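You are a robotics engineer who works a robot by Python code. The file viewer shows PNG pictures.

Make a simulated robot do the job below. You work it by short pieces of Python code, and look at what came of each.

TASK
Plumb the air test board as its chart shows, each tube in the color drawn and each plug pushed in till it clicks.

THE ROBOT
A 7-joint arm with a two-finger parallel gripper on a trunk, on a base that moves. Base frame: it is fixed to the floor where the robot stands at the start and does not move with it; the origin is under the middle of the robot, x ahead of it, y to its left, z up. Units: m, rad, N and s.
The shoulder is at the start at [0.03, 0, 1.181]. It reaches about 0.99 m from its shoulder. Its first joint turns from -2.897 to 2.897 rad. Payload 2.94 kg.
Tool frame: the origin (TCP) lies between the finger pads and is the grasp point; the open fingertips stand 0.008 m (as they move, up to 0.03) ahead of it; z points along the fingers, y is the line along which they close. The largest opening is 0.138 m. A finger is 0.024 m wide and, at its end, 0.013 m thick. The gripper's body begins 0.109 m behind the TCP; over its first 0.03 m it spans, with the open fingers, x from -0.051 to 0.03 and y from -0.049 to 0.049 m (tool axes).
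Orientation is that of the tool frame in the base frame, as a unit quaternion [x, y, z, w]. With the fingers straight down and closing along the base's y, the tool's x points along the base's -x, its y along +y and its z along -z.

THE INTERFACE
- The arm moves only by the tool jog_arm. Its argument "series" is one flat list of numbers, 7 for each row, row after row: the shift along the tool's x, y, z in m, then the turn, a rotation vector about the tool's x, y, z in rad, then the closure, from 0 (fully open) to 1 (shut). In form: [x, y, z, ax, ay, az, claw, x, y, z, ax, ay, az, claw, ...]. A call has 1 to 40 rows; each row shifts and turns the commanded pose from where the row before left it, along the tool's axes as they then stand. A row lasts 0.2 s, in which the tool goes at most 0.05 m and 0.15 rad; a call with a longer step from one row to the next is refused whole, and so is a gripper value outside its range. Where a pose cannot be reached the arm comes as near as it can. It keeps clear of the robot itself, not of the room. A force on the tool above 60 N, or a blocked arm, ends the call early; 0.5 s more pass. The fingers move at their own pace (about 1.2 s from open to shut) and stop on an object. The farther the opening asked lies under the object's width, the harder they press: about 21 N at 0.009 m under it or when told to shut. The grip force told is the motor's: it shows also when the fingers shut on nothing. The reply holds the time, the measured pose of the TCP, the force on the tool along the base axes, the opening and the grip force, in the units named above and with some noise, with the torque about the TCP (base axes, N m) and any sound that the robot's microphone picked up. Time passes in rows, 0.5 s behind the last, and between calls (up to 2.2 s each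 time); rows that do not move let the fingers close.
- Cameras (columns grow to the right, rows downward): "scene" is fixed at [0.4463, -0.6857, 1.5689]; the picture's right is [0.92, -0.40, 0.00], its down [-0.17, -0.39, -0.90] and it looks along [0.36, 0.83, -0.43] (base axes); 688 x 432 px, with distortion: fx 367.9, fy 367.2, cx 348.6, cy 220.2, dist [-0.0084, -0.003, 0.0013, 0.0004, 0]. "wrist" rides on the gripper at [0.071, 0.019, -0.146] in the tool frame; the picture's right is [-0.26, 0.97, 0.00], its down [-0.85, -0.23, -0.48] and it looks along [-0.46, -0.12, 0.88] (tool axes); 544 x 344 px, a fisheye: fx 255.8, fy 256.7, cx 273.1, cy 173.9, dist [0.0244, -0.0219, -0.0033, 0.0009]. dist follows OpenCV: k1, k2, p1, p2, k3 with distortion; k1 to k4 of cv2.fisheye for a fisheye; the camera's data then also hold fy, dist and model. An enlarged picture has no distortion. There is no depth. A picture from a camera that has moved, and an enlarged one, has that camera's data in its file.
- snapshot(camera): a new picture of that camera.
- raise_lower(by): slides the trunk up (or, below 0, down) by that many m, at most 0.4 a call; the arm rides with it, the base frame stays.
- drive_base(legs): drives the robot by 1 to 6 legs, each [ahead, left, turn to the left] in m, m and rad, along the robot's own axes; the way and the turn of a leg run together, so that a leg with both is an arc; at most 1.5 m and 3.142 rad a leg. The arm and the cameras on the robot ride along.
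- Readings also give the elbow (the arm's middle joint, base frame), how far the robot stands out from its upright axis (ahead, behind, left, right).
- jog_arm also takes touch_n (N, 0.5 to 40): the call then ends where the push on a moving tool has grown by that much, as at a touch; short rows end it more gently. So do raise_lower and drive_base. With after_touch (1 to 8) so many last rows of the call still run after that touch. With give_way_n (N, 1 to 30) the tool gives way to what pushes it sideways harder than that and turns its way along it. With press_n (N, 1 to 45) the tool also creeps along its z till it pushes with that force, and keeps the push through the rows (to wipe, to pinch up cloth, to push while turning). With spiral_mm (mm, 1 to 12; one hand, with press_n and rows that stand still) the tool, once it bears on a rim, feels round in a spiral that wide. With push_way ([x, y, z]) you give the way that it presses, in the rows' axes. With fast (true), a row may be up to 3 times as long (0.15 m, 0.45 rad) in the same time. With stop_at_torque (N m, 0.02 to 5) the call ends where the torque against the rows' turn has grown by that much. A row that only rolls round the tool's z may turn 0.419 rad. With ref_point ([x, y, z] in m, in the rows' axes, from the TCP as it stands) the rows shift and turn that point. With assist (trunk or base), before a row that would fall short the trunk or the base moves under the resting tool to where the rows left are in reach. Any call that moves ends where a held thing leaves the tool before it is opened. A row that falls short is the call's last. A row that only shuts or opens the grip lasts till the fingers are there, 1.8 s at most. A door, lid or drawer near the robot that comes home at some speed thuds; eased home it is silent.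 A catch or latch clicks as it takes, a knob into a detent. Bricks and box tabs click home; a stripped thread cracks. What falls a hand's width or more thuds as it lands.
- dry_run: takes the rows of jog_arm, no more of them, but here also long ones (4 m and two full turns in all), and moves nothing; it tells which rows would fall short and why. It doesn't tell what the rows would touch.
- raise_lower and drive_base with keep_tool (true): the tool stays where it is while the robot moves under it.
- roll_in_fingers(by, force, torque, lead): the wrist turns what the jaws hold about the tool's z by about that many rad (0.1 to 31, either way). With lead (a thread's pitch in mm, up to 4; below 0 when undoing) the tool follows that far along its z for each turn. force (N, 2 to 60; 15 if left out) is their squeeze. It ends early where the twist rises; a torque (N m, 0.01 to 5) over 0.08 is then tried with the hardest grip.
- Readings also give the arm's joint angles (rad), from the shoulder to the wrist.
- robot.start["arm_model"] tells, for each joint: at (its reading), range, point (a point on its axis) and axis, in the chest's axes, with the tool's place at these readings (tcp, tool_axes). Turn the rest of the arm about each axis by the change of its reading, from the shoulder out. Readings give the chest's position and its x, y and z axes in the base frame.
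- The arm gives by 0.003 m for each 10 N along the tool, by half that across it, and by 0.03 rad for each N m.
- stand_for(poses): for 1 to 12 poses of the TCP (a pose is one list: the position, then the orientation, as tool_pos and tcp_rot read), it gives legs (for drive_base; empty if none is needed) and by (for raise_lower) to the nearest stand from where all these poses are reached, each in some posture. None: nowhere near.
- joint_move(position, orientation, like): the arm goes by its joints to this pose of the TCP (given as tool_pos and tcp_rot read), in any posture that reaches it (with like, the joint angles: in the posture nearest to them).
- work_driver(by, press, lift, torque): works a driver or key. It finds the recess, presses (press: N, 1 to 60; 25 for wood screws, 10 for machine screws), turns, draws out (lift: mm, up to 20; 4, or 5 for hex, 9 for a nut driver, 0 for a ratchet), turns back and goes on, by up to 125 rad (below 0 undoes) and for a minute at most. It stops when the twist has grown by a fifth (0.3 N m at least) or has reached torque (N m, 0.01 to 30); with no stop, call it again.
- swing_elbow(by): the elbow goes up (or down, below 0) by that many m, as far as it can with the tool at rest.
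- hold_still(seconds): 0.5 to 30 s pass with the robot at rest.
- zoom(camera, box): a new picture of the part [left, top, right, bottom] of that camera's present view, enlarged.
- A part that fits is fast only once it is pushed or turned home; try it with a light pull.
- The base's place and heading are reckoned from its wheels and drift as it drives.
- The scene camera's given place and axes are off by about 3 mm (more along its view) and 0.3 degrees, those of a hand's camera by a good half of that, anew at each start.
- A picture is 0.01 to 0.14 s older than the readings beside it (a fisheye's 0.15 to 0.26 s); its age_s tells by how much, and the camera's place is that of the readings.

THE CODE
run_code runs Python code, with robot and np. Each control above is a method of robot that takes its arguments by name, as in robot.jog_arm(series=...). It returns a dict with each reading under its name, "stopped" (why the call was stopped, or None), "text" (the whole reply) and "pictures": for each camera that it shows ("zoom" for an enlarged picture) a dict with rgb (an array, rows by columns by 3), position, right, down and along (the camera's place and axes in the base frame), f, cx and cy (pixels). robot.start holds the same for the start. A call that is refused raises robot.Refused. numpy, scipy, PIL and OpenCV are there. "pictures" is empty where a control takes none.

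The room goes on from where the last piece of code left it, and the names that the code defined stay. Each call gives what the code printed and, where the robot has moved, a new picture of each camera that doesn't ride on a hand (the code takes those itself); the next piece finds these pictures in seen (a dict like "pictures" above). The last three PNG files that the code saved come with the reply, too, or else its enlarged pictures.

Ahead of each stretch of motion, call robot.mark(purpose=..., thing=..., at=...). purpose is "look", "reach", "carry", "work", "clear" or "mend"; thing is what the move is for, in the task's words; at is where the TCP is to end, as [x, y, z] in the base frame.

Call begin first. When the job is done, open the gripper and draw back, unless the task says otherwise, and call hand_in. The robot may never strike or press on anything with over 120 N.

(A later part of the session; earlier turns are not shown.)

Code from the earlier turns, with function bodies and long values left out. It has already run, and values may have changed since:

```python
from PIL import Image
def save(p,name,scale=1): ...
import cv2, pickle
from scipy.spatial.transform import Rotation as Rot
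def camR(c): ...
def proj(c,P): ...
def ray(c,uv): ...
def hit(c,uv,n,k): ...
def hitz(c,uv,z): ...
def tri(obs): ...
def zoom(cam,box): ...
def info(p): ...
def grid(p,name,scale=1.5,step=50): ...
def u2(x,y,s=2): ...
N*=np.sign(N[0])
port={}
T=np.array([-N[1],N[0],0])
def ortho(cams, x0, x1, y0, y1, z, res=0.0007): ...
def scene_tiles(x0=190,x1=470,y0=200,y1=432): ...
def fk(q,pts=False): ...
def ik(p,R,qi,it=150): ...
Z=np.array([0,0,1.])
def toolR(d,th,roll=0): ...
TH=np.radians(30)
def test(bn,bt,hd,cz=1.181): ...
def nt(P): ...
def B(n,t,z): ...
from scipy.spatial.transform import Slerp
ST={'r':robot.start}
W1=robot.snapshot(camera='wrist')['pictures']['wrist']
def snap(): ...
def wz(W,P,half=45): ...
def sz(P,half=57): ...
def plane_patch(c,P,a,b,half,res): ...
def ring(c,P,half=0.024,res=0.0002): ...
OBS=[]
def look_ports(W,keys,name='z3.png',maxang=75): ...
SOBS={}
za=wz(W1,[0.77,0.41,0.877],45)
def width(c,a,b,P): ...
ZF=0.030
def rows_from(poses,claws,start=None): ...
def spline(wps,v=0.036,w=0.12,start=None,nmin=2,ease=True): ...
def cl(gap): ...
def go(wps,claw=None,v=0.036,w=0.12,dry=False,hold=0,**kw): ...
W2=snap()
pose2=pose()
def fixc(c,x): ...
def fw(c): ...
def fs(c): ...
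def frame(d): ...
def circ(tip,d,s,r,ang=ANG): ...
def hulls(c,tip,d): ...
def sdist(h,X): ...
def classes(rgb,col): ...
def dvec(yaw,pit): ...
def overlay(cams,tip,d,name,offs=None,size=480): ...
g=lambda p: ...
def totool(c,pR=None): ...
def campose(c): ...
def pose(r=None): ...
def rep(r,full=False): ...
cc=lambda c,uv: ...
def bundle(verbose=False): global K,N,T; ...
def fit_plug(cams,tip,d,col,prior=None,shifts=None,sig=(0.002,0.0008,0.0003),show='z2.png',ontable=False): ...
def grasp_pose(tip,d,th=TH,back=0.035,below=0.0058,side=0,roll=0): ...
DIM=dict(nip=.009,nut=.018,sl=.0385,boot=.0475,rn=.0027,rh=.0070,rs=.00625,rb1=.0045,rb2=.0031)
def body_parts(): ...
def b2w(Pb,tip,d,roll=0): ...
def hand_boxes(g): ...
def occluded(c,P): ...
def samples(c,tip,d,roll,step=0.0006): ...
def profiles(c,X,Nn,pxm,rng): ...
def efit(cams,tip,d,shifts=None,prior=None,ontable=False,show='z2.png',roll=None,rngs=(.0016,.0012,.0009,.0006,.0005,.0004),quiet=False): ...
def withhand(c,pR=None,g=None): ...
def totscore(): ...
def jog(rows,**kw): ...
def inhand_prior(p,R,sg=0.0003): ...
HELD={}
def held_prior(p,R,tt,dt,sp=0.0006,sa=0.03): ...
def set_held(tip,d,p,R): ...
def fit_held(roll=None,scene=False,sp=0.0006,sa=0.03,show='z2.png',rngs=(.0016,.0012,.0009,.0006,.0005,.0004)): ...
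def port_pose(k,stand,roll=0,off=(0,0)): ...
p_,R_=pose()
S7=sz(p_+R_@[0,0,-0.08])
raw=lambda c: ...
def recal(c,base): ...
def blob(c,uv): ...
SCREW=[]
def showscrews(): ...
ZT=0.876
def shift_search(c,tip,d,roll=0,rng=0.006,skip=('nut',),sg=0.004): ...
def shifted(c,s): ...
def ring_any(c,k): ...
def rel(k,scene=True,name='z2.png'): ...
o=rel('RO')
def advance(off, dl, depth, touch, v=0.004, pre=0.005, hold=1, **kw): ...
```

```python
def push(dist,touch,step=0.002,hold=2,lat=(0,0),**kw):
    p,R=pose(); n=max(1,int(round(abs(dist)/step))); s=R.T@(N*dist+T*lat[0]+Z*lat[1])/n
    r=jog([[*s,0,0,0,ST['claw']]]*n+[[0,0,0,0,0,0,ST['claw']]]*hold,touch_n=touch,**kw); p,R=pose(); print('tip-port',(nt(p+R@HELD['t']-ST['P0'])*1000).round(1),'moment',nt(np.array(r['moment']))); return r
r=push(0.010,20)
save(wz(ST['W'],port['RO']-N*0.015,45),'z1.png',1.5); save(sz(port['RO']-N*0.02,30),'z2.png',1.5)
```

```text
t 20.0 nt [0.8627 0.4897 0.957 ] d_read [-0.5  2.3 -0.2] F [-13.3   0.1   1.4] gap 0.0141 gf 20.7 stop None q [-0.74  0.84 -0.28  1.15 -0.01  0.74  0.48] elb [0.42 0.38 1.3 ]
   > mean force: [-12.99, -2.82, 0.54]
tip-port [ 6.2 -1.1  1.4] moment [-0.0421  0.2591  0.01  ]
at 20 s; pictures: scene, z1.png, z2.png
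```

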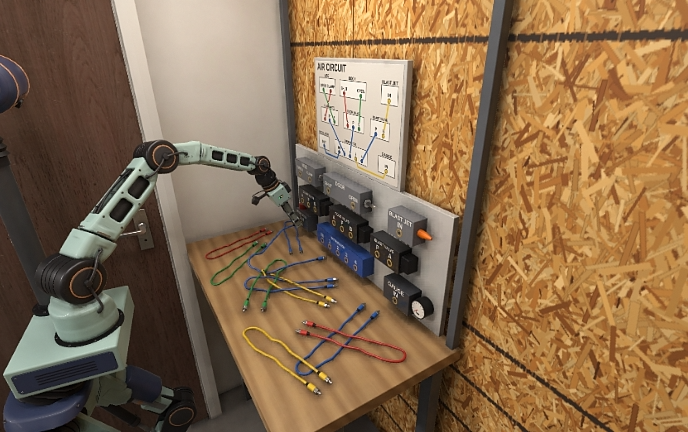

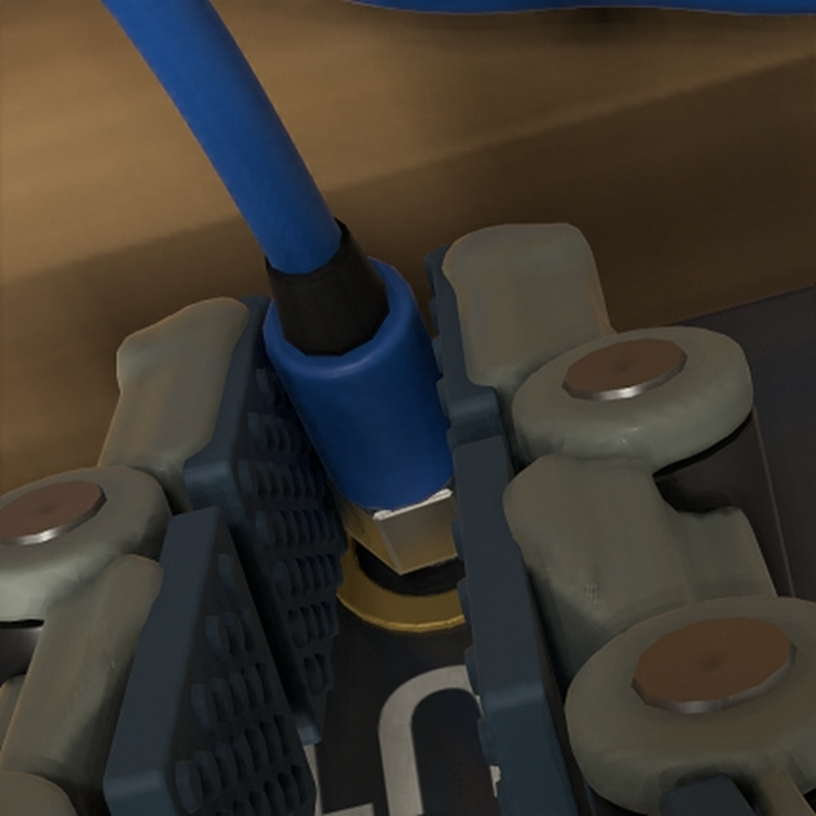

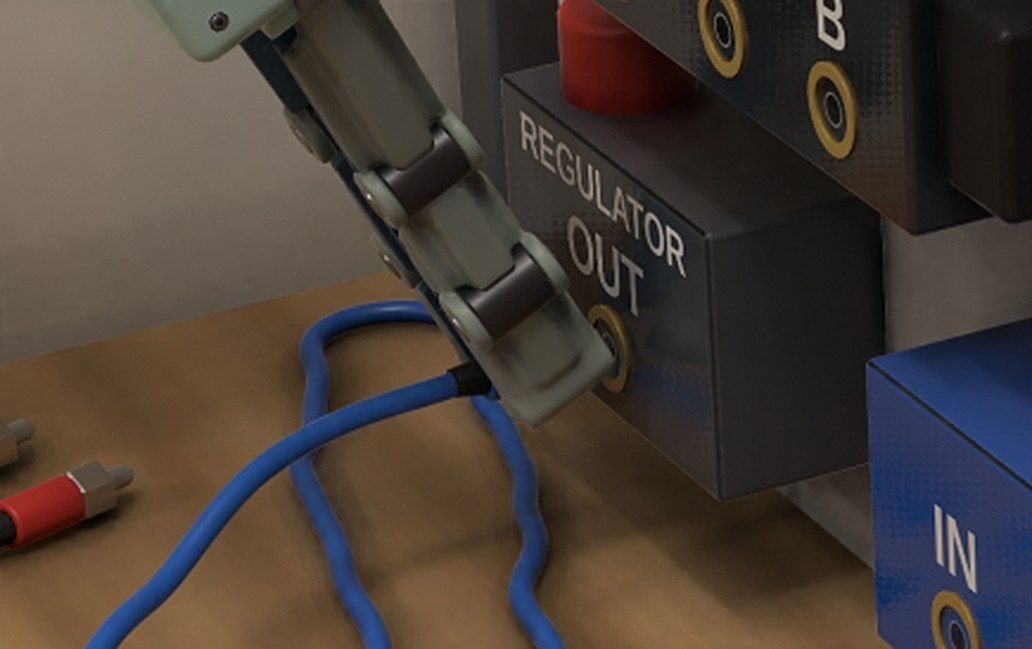

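```python
p_,R_=pose(); tip=p_+R_@HELD['t']; d=R_@HELD['d']
w=withhand(fw(wz(ST['W'],tip-d*.02,45)),(p_,R_))
tip,d=efit([w],tip,d,roll=HELD.get('roll'),prior=held_prior(p_,R_,HELD['t'],HELD['d'],0.0008,0.03),shifts=[.00005],show=None)
print((R_.T@(tip-p_)*1000).round(1))
im,s=plane_patch(w,port['RO'],-T,-Z,0.016,0.00005); n=len(s)
for rr in(0.0105,0.0072,0.0035): cv2.circle(im,(n//2,n//2),int(rr/0.00005),(255,0,255),1)
Image.fromarray(im).save('z1.png')
s=withhand(fs(sz(tip,20)),(p_,R_)); save(s,'z2.png',1.5)
s0,q=shift_search(s,tip,d); print(s0,q, s['f'])
```

```text
tip nt [0.8999 0.4887 0.932 ] yaw -0.2 pitch -1.2 roll -6 low 0.9259 sd [0.6 0.1 0.5] [0.5 0.6] sh [-0.  0.] score 109/122
[-21.4  -0.   39.4]
[-10.0177  -1.5412] 0.5953561510153843 5648.2
at 20 s; pictures: z1.png, z2.png
```

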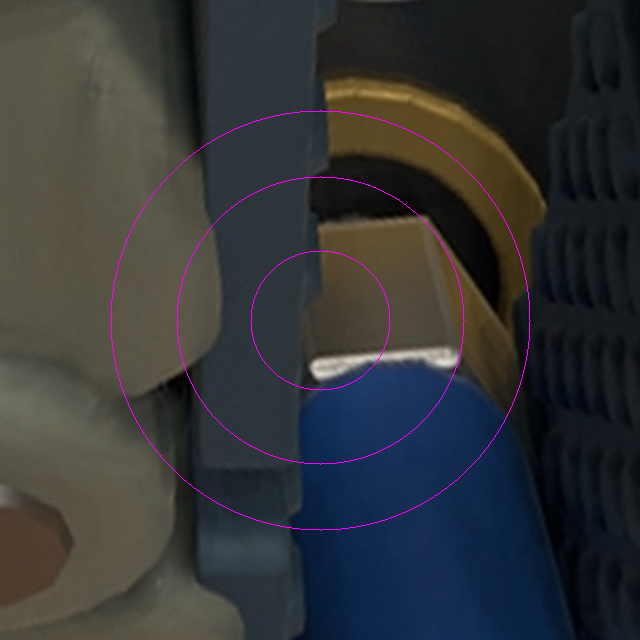

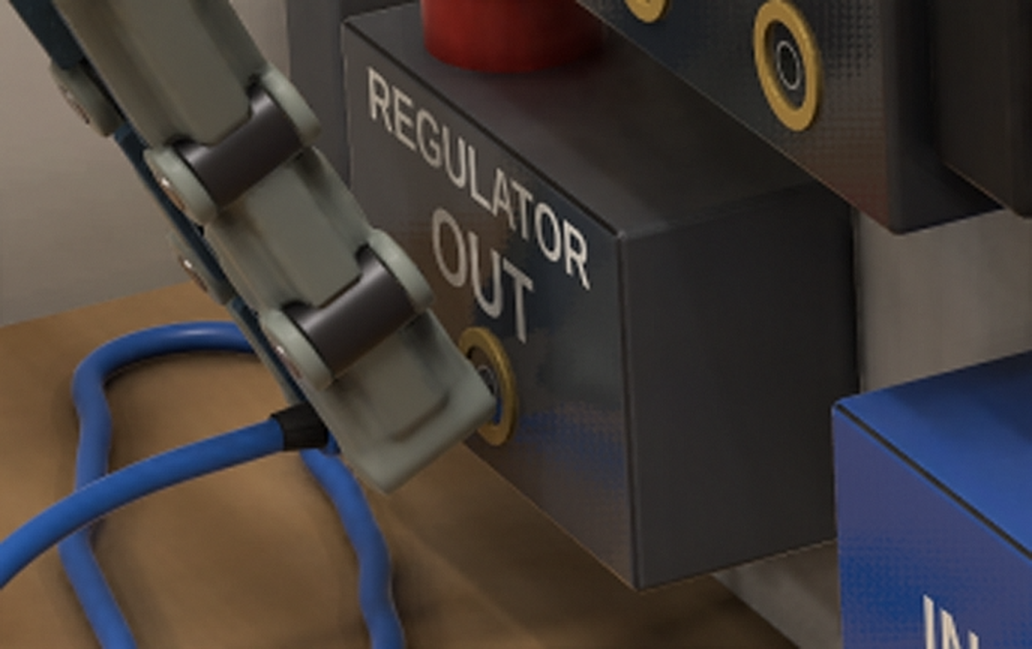

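```python
r=push(0.008,15)
save(wz(ST['W'],port['RO']-N*0.015,45),'z1.png',1.5); save(sz(port['RO']-N*0.02,20),'z2.png',1.5)
```

```text
t 21.4 nt [0.8685 0.4908 0.9572] d_read [-1.8  0.3 -1.7] F [-21.2  -3.3   0.9] gap 0.0141 gf 21.2 stop None q [-0.73  0.86 -0.27  1.1  -0.    0.78  0.47] elb [0.43 0.38 1.29]
   > mean force: [-20.57, -6.14, 1.1]
   > heard: snap
tip-port [11.7 -0.1  1.2] moment [-0.0495  0.4119  0.    ]
at 22 s; pictures: scene, z1.png, z2.png
```

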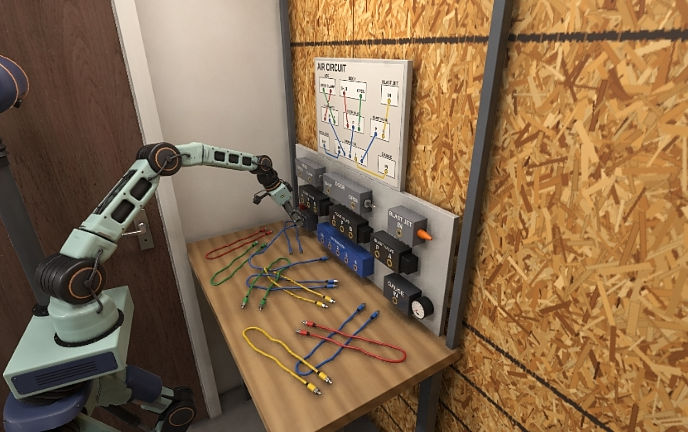

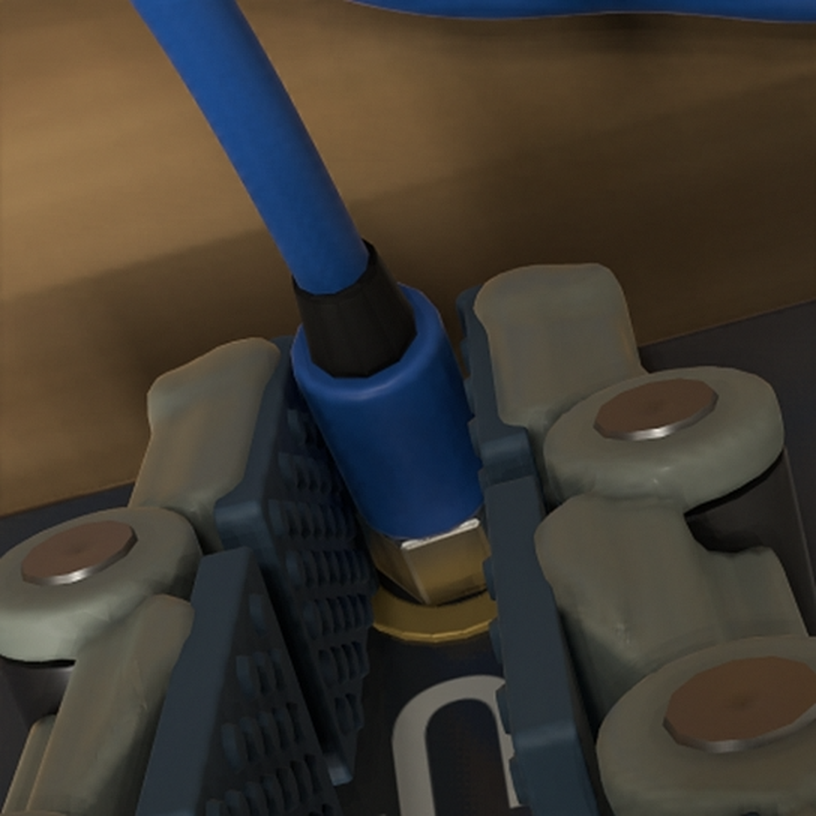

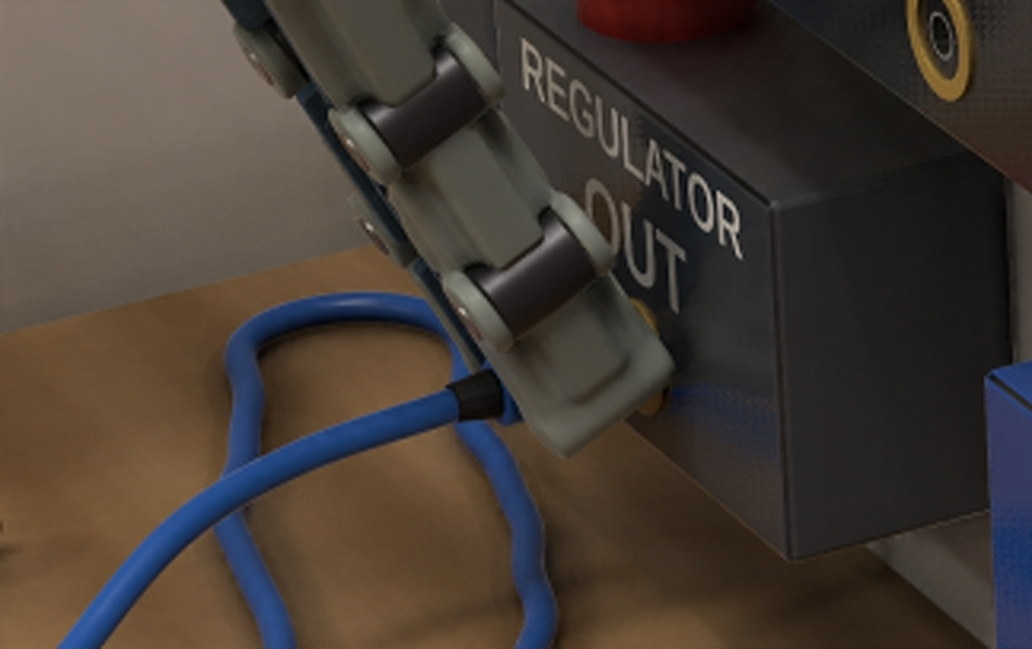

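```python
r=push(-0.012,27,step=0.004)
save(wz(ST['W'],port['RO']-N*0.015,45),'z1.png',1.5); save(sz([0.72,0.42,0.88],60),'z2.png',2)
```

```text
t 23.2 nt [0.8683 0.4898 0.9566] d_read [-2.2  1.  -1.6] F [ 5.3  2.  -3. ] gap 0.0141 gf 20.9 stop None q [-0.75  0.83 -0.28  1.16 -0.01  0.72  0.48] elb [0.42 0.38 1.3 ]
   > mean force: [3.26, 2.35, -2.46]
tip-port [12.1 -1.1  1.5] moment [ 0.048  -0.0173  0.12  ]
at 23 s; pictures: scene, z1.png, z2.png
```

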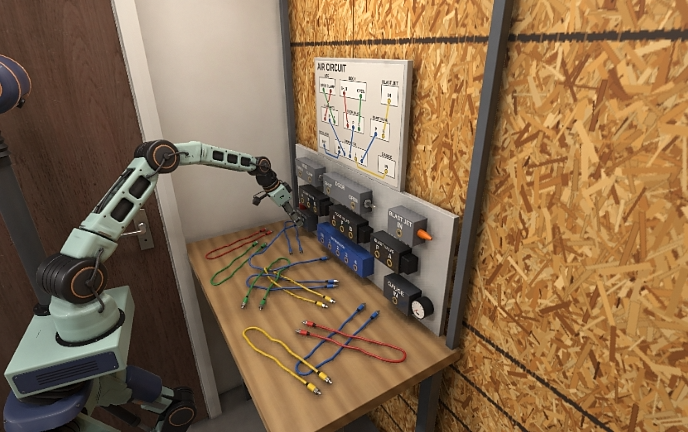

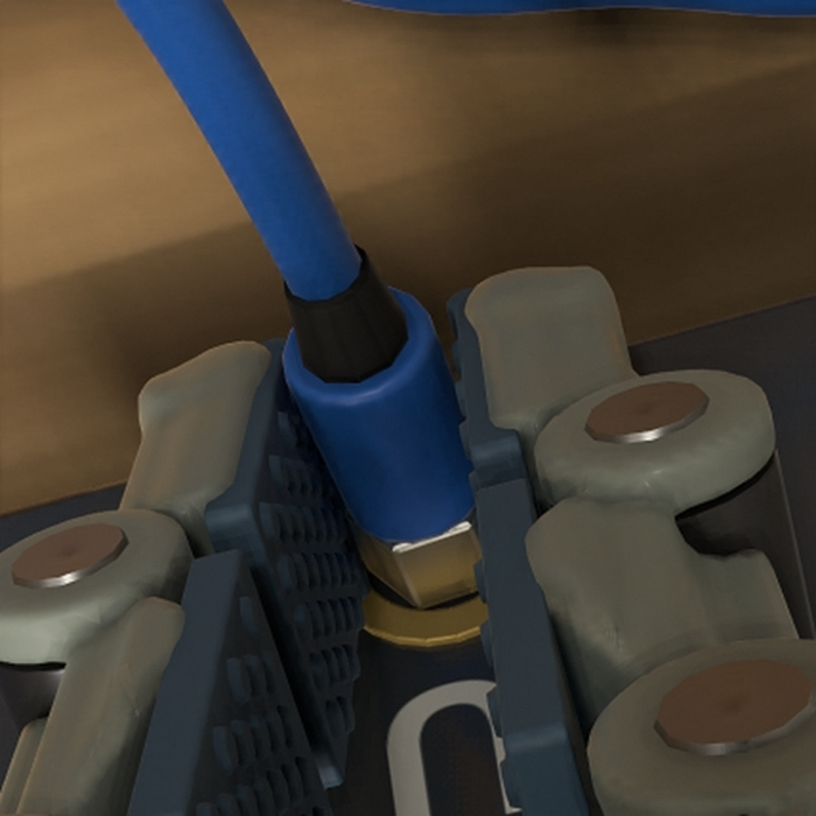

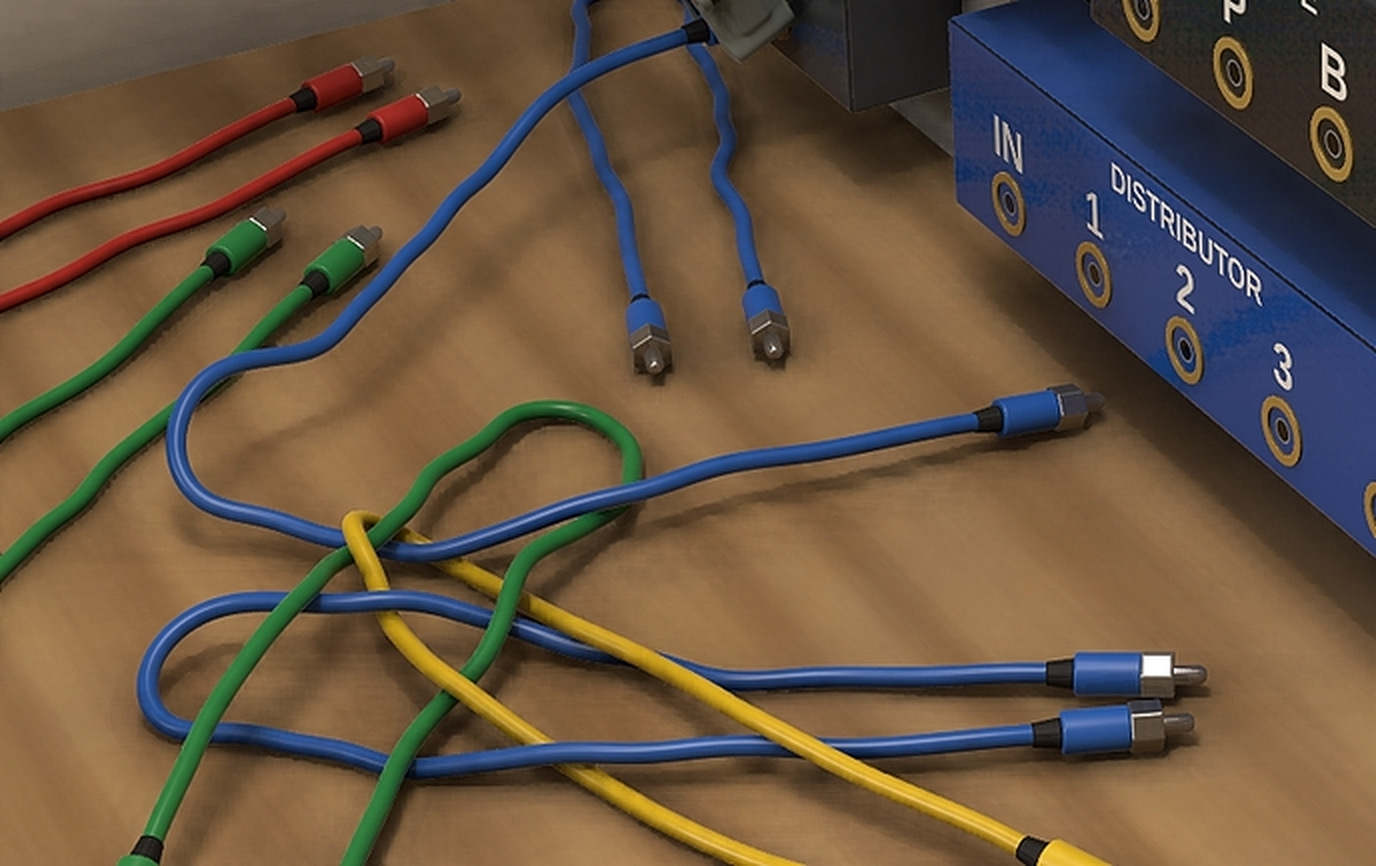

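```python
z=sz([0.585,0.33,0.885],24); save(z,'z1.png',2)
save(za,'z3.png',1)
tiles=scene_tiles(); ortho([fs(t) for t in tiles],0.35,1.0,-0.3,0.8,0.881).save('z2.png')
z=sz([0.66,0.24,0.885],34); save(z,'z3.png',2)
```

```text
at 23 s; pictures: z1.png, z2.png, z3.png
```

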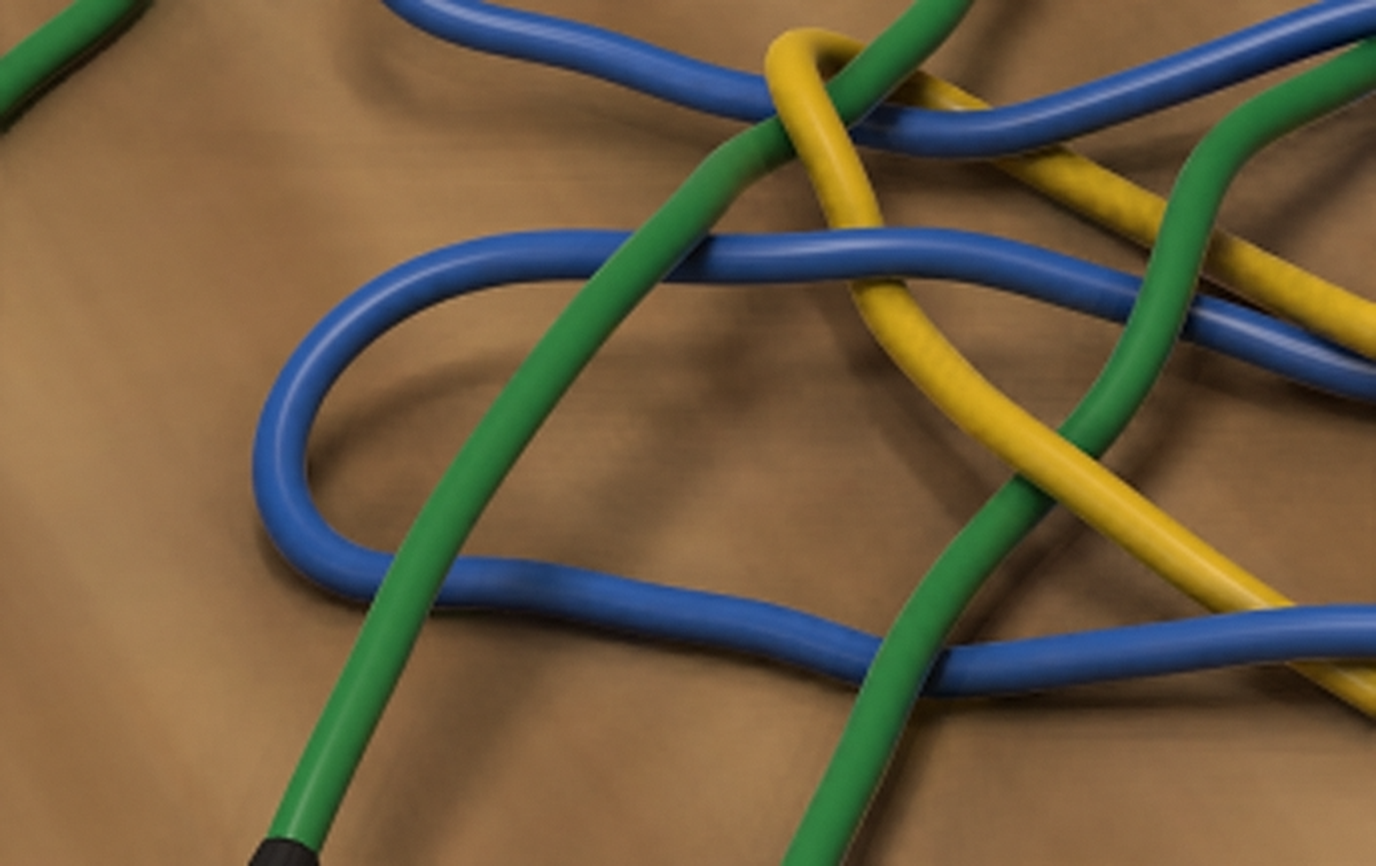

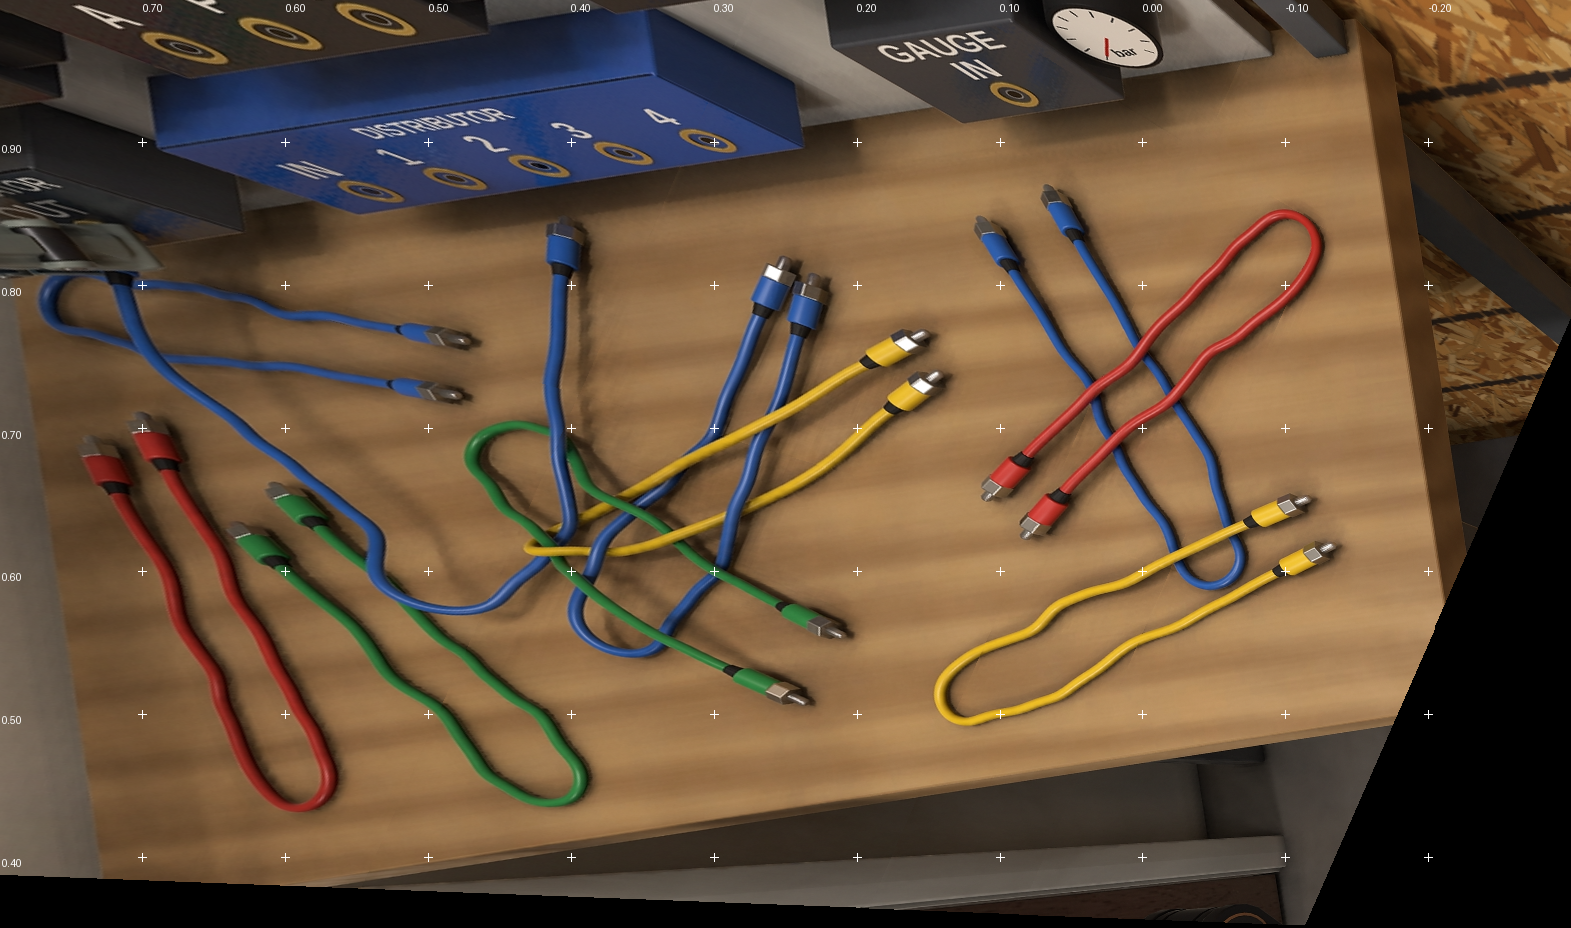

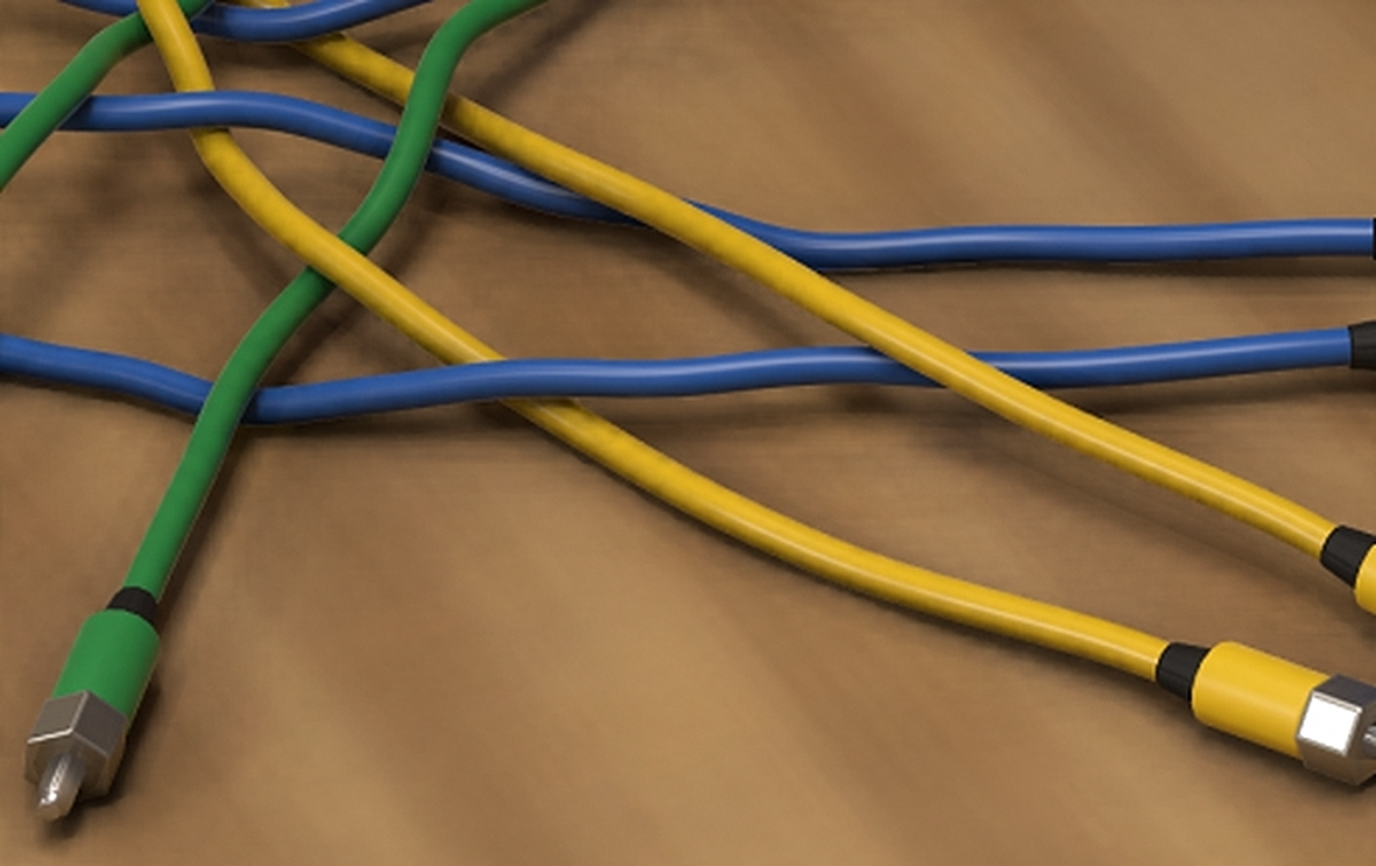

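```python
OBS_raw=list(OBS); vk=[tuple(np.round(o[1]['position'],5)) for o in OBS_raw]; vs=sorted(set(vk),key=vk.index)
drs=[np.array([0.5541,0.0971,0.9999])-campose(W1)[0],pose2[0]-campose(W2)[0],np.array([-2.1,.4,0])/1000,np.array([-2.1,.4,0])/1000,np.array([.5,.2,1.0])/1000]; print(len(vs),np.array(drs))
for lam in (0,0.5,1.0,0.7):
    OBS[:]=[(k,dict(c,position=c['position']+lam*drs[vs.index(v)]),uv,n) for (k,c,uv,n),v in zip(OBS_raw,vk)]
    LAG={tuple(np.round(o[1]['position'],5)) for o,v in zip(OBS,vk) if vs.index(v)<3}
    print('lam',lam); bundle()
LAM=0.7; ST['dr']=np.zeros(3)
def snap():
    p=robot.snapshot(camera='wrist')['pictures']['wrist']; dr=np.array(ST['r']['tool_pos'])-campose(p)[0]; ST['dr']=dr; p=dict(p); p['position']=p['position']+LAM*dr; return p
def wz(W,P,half=45):
    u,v=proj(W,P)[0]; z=dict(zoom('wrist',[max(0,u-half),max(0,v-half),min(544,u+half),min(344,v+half)])); z['position']=z['position']+LAM*ST['dr']; return z
def rep(r,full=False):
    ST['r']=r; p,R=pose()
    print('t',r['time'],'nt',nt(p),'dr',(ST['dr']*1000).round(1),'F',nt(np.array(r.get('mean force',r['ft_force']))).round(1),'gap',r['finger_gap'],'gf',r['finger_force'],'q',np.round(r['joint angles'],2),'elb',nt(np.array(r['elbow'])).round(2))
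    for l in r['text'].split('\n'):
        if full or not any(l.startswith(k) for k in ['time','tool_pos','tcp_rot','ft_force','moment','finger_','joint angles','elbow','trunk travel','robot x','stands out','chest','joints allow','mean force']): print('   >',l[:110])
    return r
def dxy(a,b): d=np.array([a,b,0.]); return d/np.linalg.norm(d)
def find_scene(px_tip,px_boot,col,show='z2.png',x1=1.0,y1=0.8,res=0.0007):
    f=lambda p:np.array([x1-p[1]*res,y1-p[0]*res,ZT+0.006]); a,b=f(px_tip),f(px_boot); d=(a-b)/np.linalg.norm(a-b); tip=b+d*0.046
    s=fs(sz(tip-d*.02,45)); tip,d=fit_plug([s],tip,d,col,ontable=True,shifts=[.0001],prior=lambda t,d:np.array([(d[2]+0.03)/0.03]),show=None)
    tip,d=efit([s],tip,d,ontable=True,shifts=[.0001],prior=lambda t,d:np.array([(d[2]+0.03)/0.03]),show=show,rngs=(.0012,.0008,.0006)); return tip,d,s
tb,db,sb=find_scene((565,217),(562,273),'b')
```

```text
5 [[-0.0001  0.0016  0.0006]
 [-0.0025 -0.0005 -0.0016]
 [-0.0021  0.0004  0.    ]
 [-0.0021  0.0004  0.    ]
 [ 0.0005  0.0002  0.001 ]]
lam 0
head 8.52 K 0.8920 rows [0.9323 1.0375 1.1428] sd [0.0019 0.0013 0.0011 0.0011 0.0012] 
w [-0.0006  0.0006 -0.0022  0.0012  0.0028 -0.0013] [0.0004 0.0006 0.0015 0.0014 0.0016 0.0012] 
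s [-0.0003  0.0007  0.0075  0.0066 -0.0025  0.0012] cost 31.5 218 rms 0.0001 0.0001 V [0.0005 0.0005 0.0006 0.0016 0.0004 0.0008]
lam 0.5
head 8.43 K 0.8910 rows [0.9324 1.0376 1.1428] sd [0.0019 0.0013 0.0011 0.0011 0.0012] 
w [-0.0004  0.0005 -0.002   0.0008  0.0014 -0.0004] [0.0004 0.0006 0.0015 0.0014 0.0015 0.0011] 
s [-0.0024  0.001   0.008   0.0068 -0.0013  0.002 ] cost 27.4 218 rms 9e-05 0.0001 V [0.0004 0.0002 0.0005 0.0014 0.0003 0.0008]
lam 1.0
head 8.32 K 0.8899 rows [0.9325 1.0376 1.1428] sd [0.0019 0.0013 0.0011 0.0011 0.0011] 
w [-0.0002  0.0004 -0.0018  0.0003 -0.0001  0.0005] [0.0004 0.0006 0.0015 0.0014 0.0015 0.0011] 
s [-0.0046  0.0014  0.0084  0.007   0.      0.0028] cost 27.8 218 rms 9e-05 0.0001 V [0.0003 0.0005 0.0003 0.0012 0.0003 0.0007]
lam 0.7
head 8.39 K 0.8905 rows [0.9324 1.0376 1.1428] sd [0.0019 0.0013 0.0011 0.0011 0.0012] 
w [-0.0003  0.0004 -0.0019  0.0006  0.0008 -0.    ] [0.0004 0.0006 0.0015 0.0014 0.0015 0.0011] 
s [-0.0033  0.0012  0.0082  0.0069 -0.0008  0.0023] cost 27.1 218 rms 9e-05 0.0001 V [0.0003 0.0002 0.0004 0.0013 0.0003 0.0008]
tip [0.8507 0.403  0.8822] nt [0.9004 0.2746 0.8822] yaw(board) -8.8 pitch -1.9 low 0.8760 sd [1.  1.6 0.8] [4.4 1.7] ex [-0.    0.   -0.24] cost 3
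tip nt [0.8993 0.2729 0.8819] yaw -10.6 pitch -2.0 roll -9 low 0.8760 sd [0.6 1.2 0.7] [2.4 1.4] sh [-0.  0.] score 152/265
at 23 s; pictures: z2.png
```

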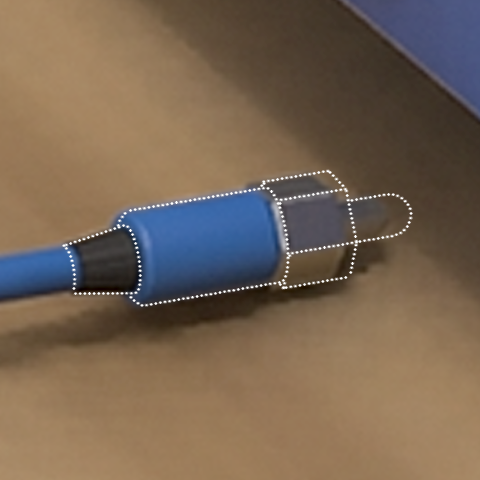

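```python
BACK=0.037
def release_to(wps,gap=0.024,gap2=None,out=0.035,v=0.034,hold=2,dry=False,thing='plug',**kw):
    p,R=pose(); first=(p-R[:,2]*out,R); ps=spline([first]+wps,v=v,start=(p,R)); ps+=[ps[-1]]*hold
    cs=[cl(gap) if (gap2 is None or i<3) else cl(gap2) for i in range(len(ps))]
    ser=[0,0,0,0,0,0,cl(gap)]+rows_from(ps,cs,(p,R)); dr=robot.dry_run(series=ser)['text']
    if dry or 'every row is in reach' not in dr: print(len(ps),dr); return
    ST['claw']=cs[-1]; return rep(robot.jog_arm(series=ser,**kw))
def pregrasp(tip,d,h=0.026,b=0.008,**kw):
    kw.setdefault('back',BACK); pg,Rg=grasp_pose(tip,d,**kw); dh=np.r_[d[:2],0]/np.linalg.norm(d[:2]); return pg+Z*h-dh*b,Rg,pg
db=dvec(np.arctan2(db[1],db[0]),-0.06)
pp,Rp,pg=pregrasp(tb,db,b=0.014)
robot.mark(purpose='reach',thing='blue tube, second plug',at=list(pg))
release_to([(B(0.835,0.37,0.985),Slerp([0,1],Rot.from_matrix([pose()[1],Rp]))(0.7).as_matrix()),(pp,Rp)])
def look_plug(tip,d,col,extra=(),ontable=True,ports=True,roll=None):
    p,R=pose(); w=withhand(fw(wz(ST['W'],tip-d*.025,45)),(p,R)); save(ST['W'],'z1.png',2)
    cs=[w]+list(extra); sh=[.0001]+[.0012]*len(extra)
    tip,d=fit_plug(cs,tip,d,col,ontable=ontable,shifts=sh,show=None,sig=(0.003,0.0015,0.0006))
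    for j in range(1,len(cs)): cs[j]=shifted(cs[j],shift_search(cs[j],tip,d,rng=0.004)[0])
    tip,d=efit(cs,tip,d,ontable=ontable,shifts=[.0001]+[.003]*len(extra),roll=roll); HELD['roll']=ST['fit'][0][5]; ST['w']=w
    return tip,d
tb,db=look_plug(tb,db,'b',[sb])
look_ports(ST['W'],port.keys())
```

```text
t 27.1 nt [0.8443 0.2834 0.9363] dr [ 2.   0.9 -0.1] F [ 0.2 -0.4 -0.2] gap 0.0241 gf 0.1 q [-0.48  0.66 -0.27  1.52  0.04  0.54  0.3 ] elb [0.41 0.3  1.34]
tip [0.8488 0.3989 0.8814] nt [0.8979 0.2709 0.8814] yaw(board) -2.5 pitch -9.0 low 0.8764 sd [0.8 0.3 0.6] [1.1 1.2] ex [-0.    0.01 -0.37 -1.51 -0.7  -0.31] cost 11
tip nt [0.8988 0.2709 0.8813] yaw -1.9 pitch -7.2 roll 53 low 0.8762 sd [0.6 0.2 0.5] [0.4 0.4] sh [-0.   0.  -1.1 -0.4] score 363/489
CP [0.8905 0.4223 1.0368] r 0.0105 sc 0.97 n 90
RO [0.8905 0.4918 0.9331] r 0.0103 sc 0.60 n 58
MI [0.8905 0.3232 0.9327] r 0.0105 sc 0.63 n 59
M1 [0.8905 0.2689 0.9326] r 0.0104 sc 0.94 n 90
M3 [0.8905 0.1599 0.9324] r 0.0104 sc 0.92 n 90
M4 [0.8905 0.1056 0.9324] r 0.0103 sc 0.90 n 90
BA [ 0.8905 -0.0607  1.0358] r 0.0107 sc 0.84 n 85
GI [ 0.8905 -0.0925  0.9314] r 0.0106 sc 0.77 n 83
at 27 s; pictures: scene, z1.png, z2.png, z3.png
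```

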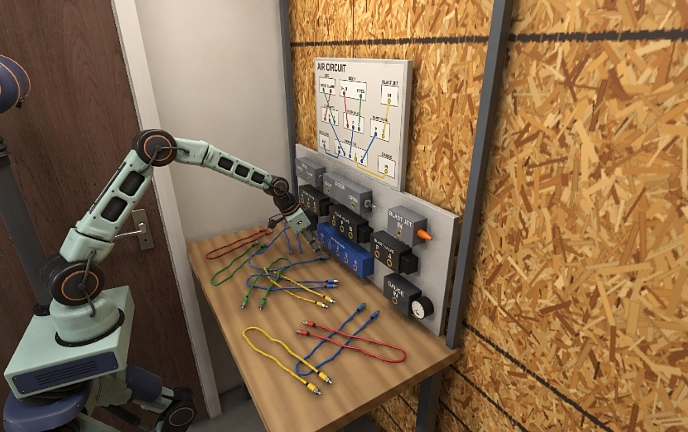

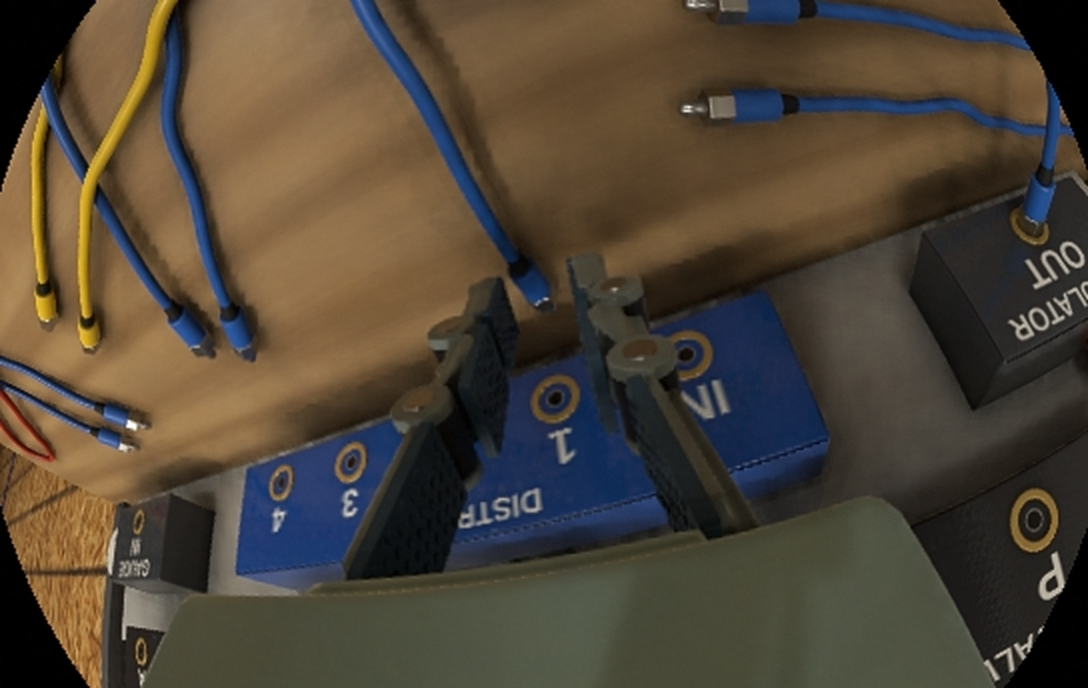

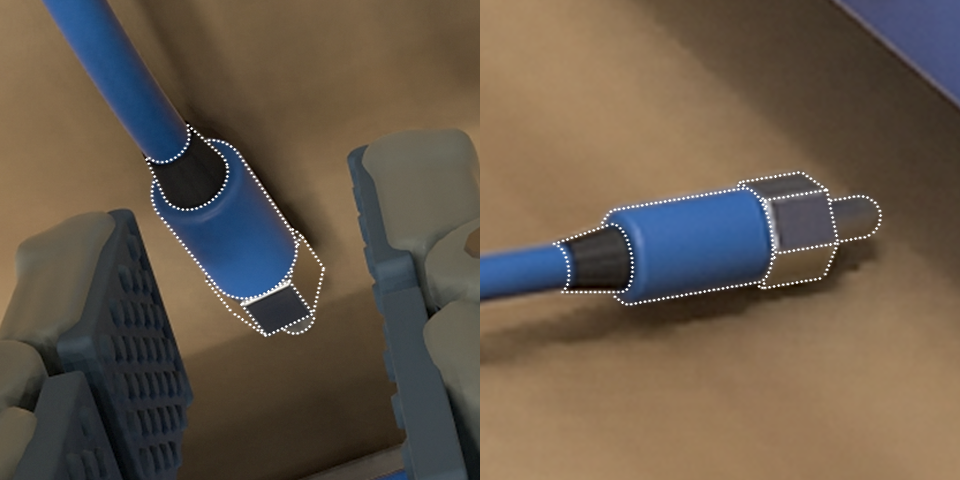

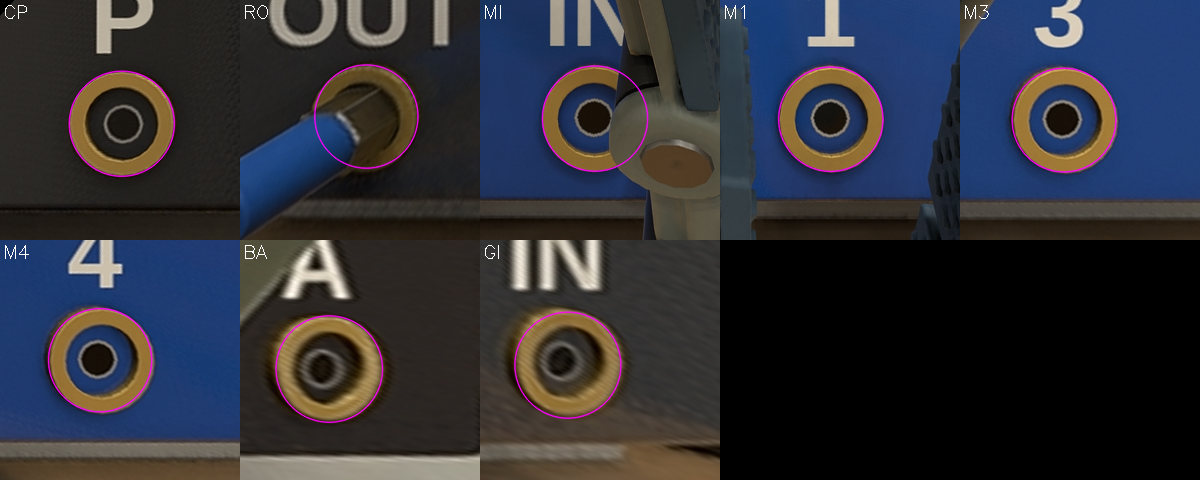

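```python
OBS[:]=[o for o in OBS if o[3]>=86]
def grab(tip,d,side=0,roll=0,via=None,below=None,back=None,th=None,clear=0.0012):
    back=back or BACK; th=th or TH
    if below is None:
        c=grasp_pose(tip,d,th=th,back=back,below=0,roll=roll); zc=(c[0]+c[1]@[.012,0,ZF])[2]-abs(np.sin(roll))*0.02; below=float(np.clip(zc-ZT-clear,0.004,0.007))
    pg,Rg=grasp_pose(tip,d,th=th,back=back,below=below,side=side,roll=roll); p,R=pose()
    wp=[(pg-Rg[:,2]*0.014,Rg)] if via is None else [(pg+a,Rg) for a in via]
    ps=spline(wp+[(pg,Rg)],v=0.0055,w=0.06,start=(p,R)); ser=rows_from(ps,[ST['claw']]*len(ps),(p,R))+[0,0,0,0,0,0,1.0]
    r=rep(robot.jog_arm(series=ser,touch_n=6))
    if r['stopped']: return r
    ST['claw']=1.0; p,R=pose(); print('below %.1f err'%(below*1000),(R.T@(pg-p)*1000).round(1))
    set_held(tip,d,p,R); HELD['t'][1]=0; HELD['d'][1]=0; HELD['d']/=np.linalg.norm(HELD['d'])
    fit_held(roll=HELD.get('roll'),sp=0.0008); HELD['roll']=ST['fit'][0][5]; return r
r=grab(tb,db)
bundle()
```

```text
t 29.6 nt [0.8607 0.2706 0.9138] dr [-1.7  0.1 -0.1] F [-0.1  0.   0. ] gap 0.0125 gf 20.6 q [-0.32  0.74 -0.14  1.4   0.07  0.61  0.08] elb [0.44 0.27 1.32]
below 7.0 err [1.  1.6 2.3]
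held tip [-22.5   1.9  44.8] ang 30.0 side 0.4
tip nt [0.8984 0.2689 0.8814] yaw -1.7 pitch -6.9 roll 61 low 0.8763 sd [0.6 0.3 0.5] [1.  0.9] sh [-0. -0.] score 77/100
held tip [-22.2  -0.1  44.6] ang 29.7 side 0.6
head 8.45 K 0.8919 rows [0.932  1.0371 1.1422] sd [0.0018 0.0011 0.001  0.0009 0.001 ] 
w [-0.0004  0.0002 -0.0006 -0.0004  0.0011 -0.0009] [0.0004 0.0006 0.0012 0.0014 0.0015 0.0011] 
s [-0.0016  0.0008  0.01    0.0066 -0.0016  0.002 ] cost 31.5 230 rms 0.0001 0.0001 V [0.0004 0.0004 0.0003 0.0016 0.0006 0.0007]
at 32 s; pictures: scene, z2.png
```

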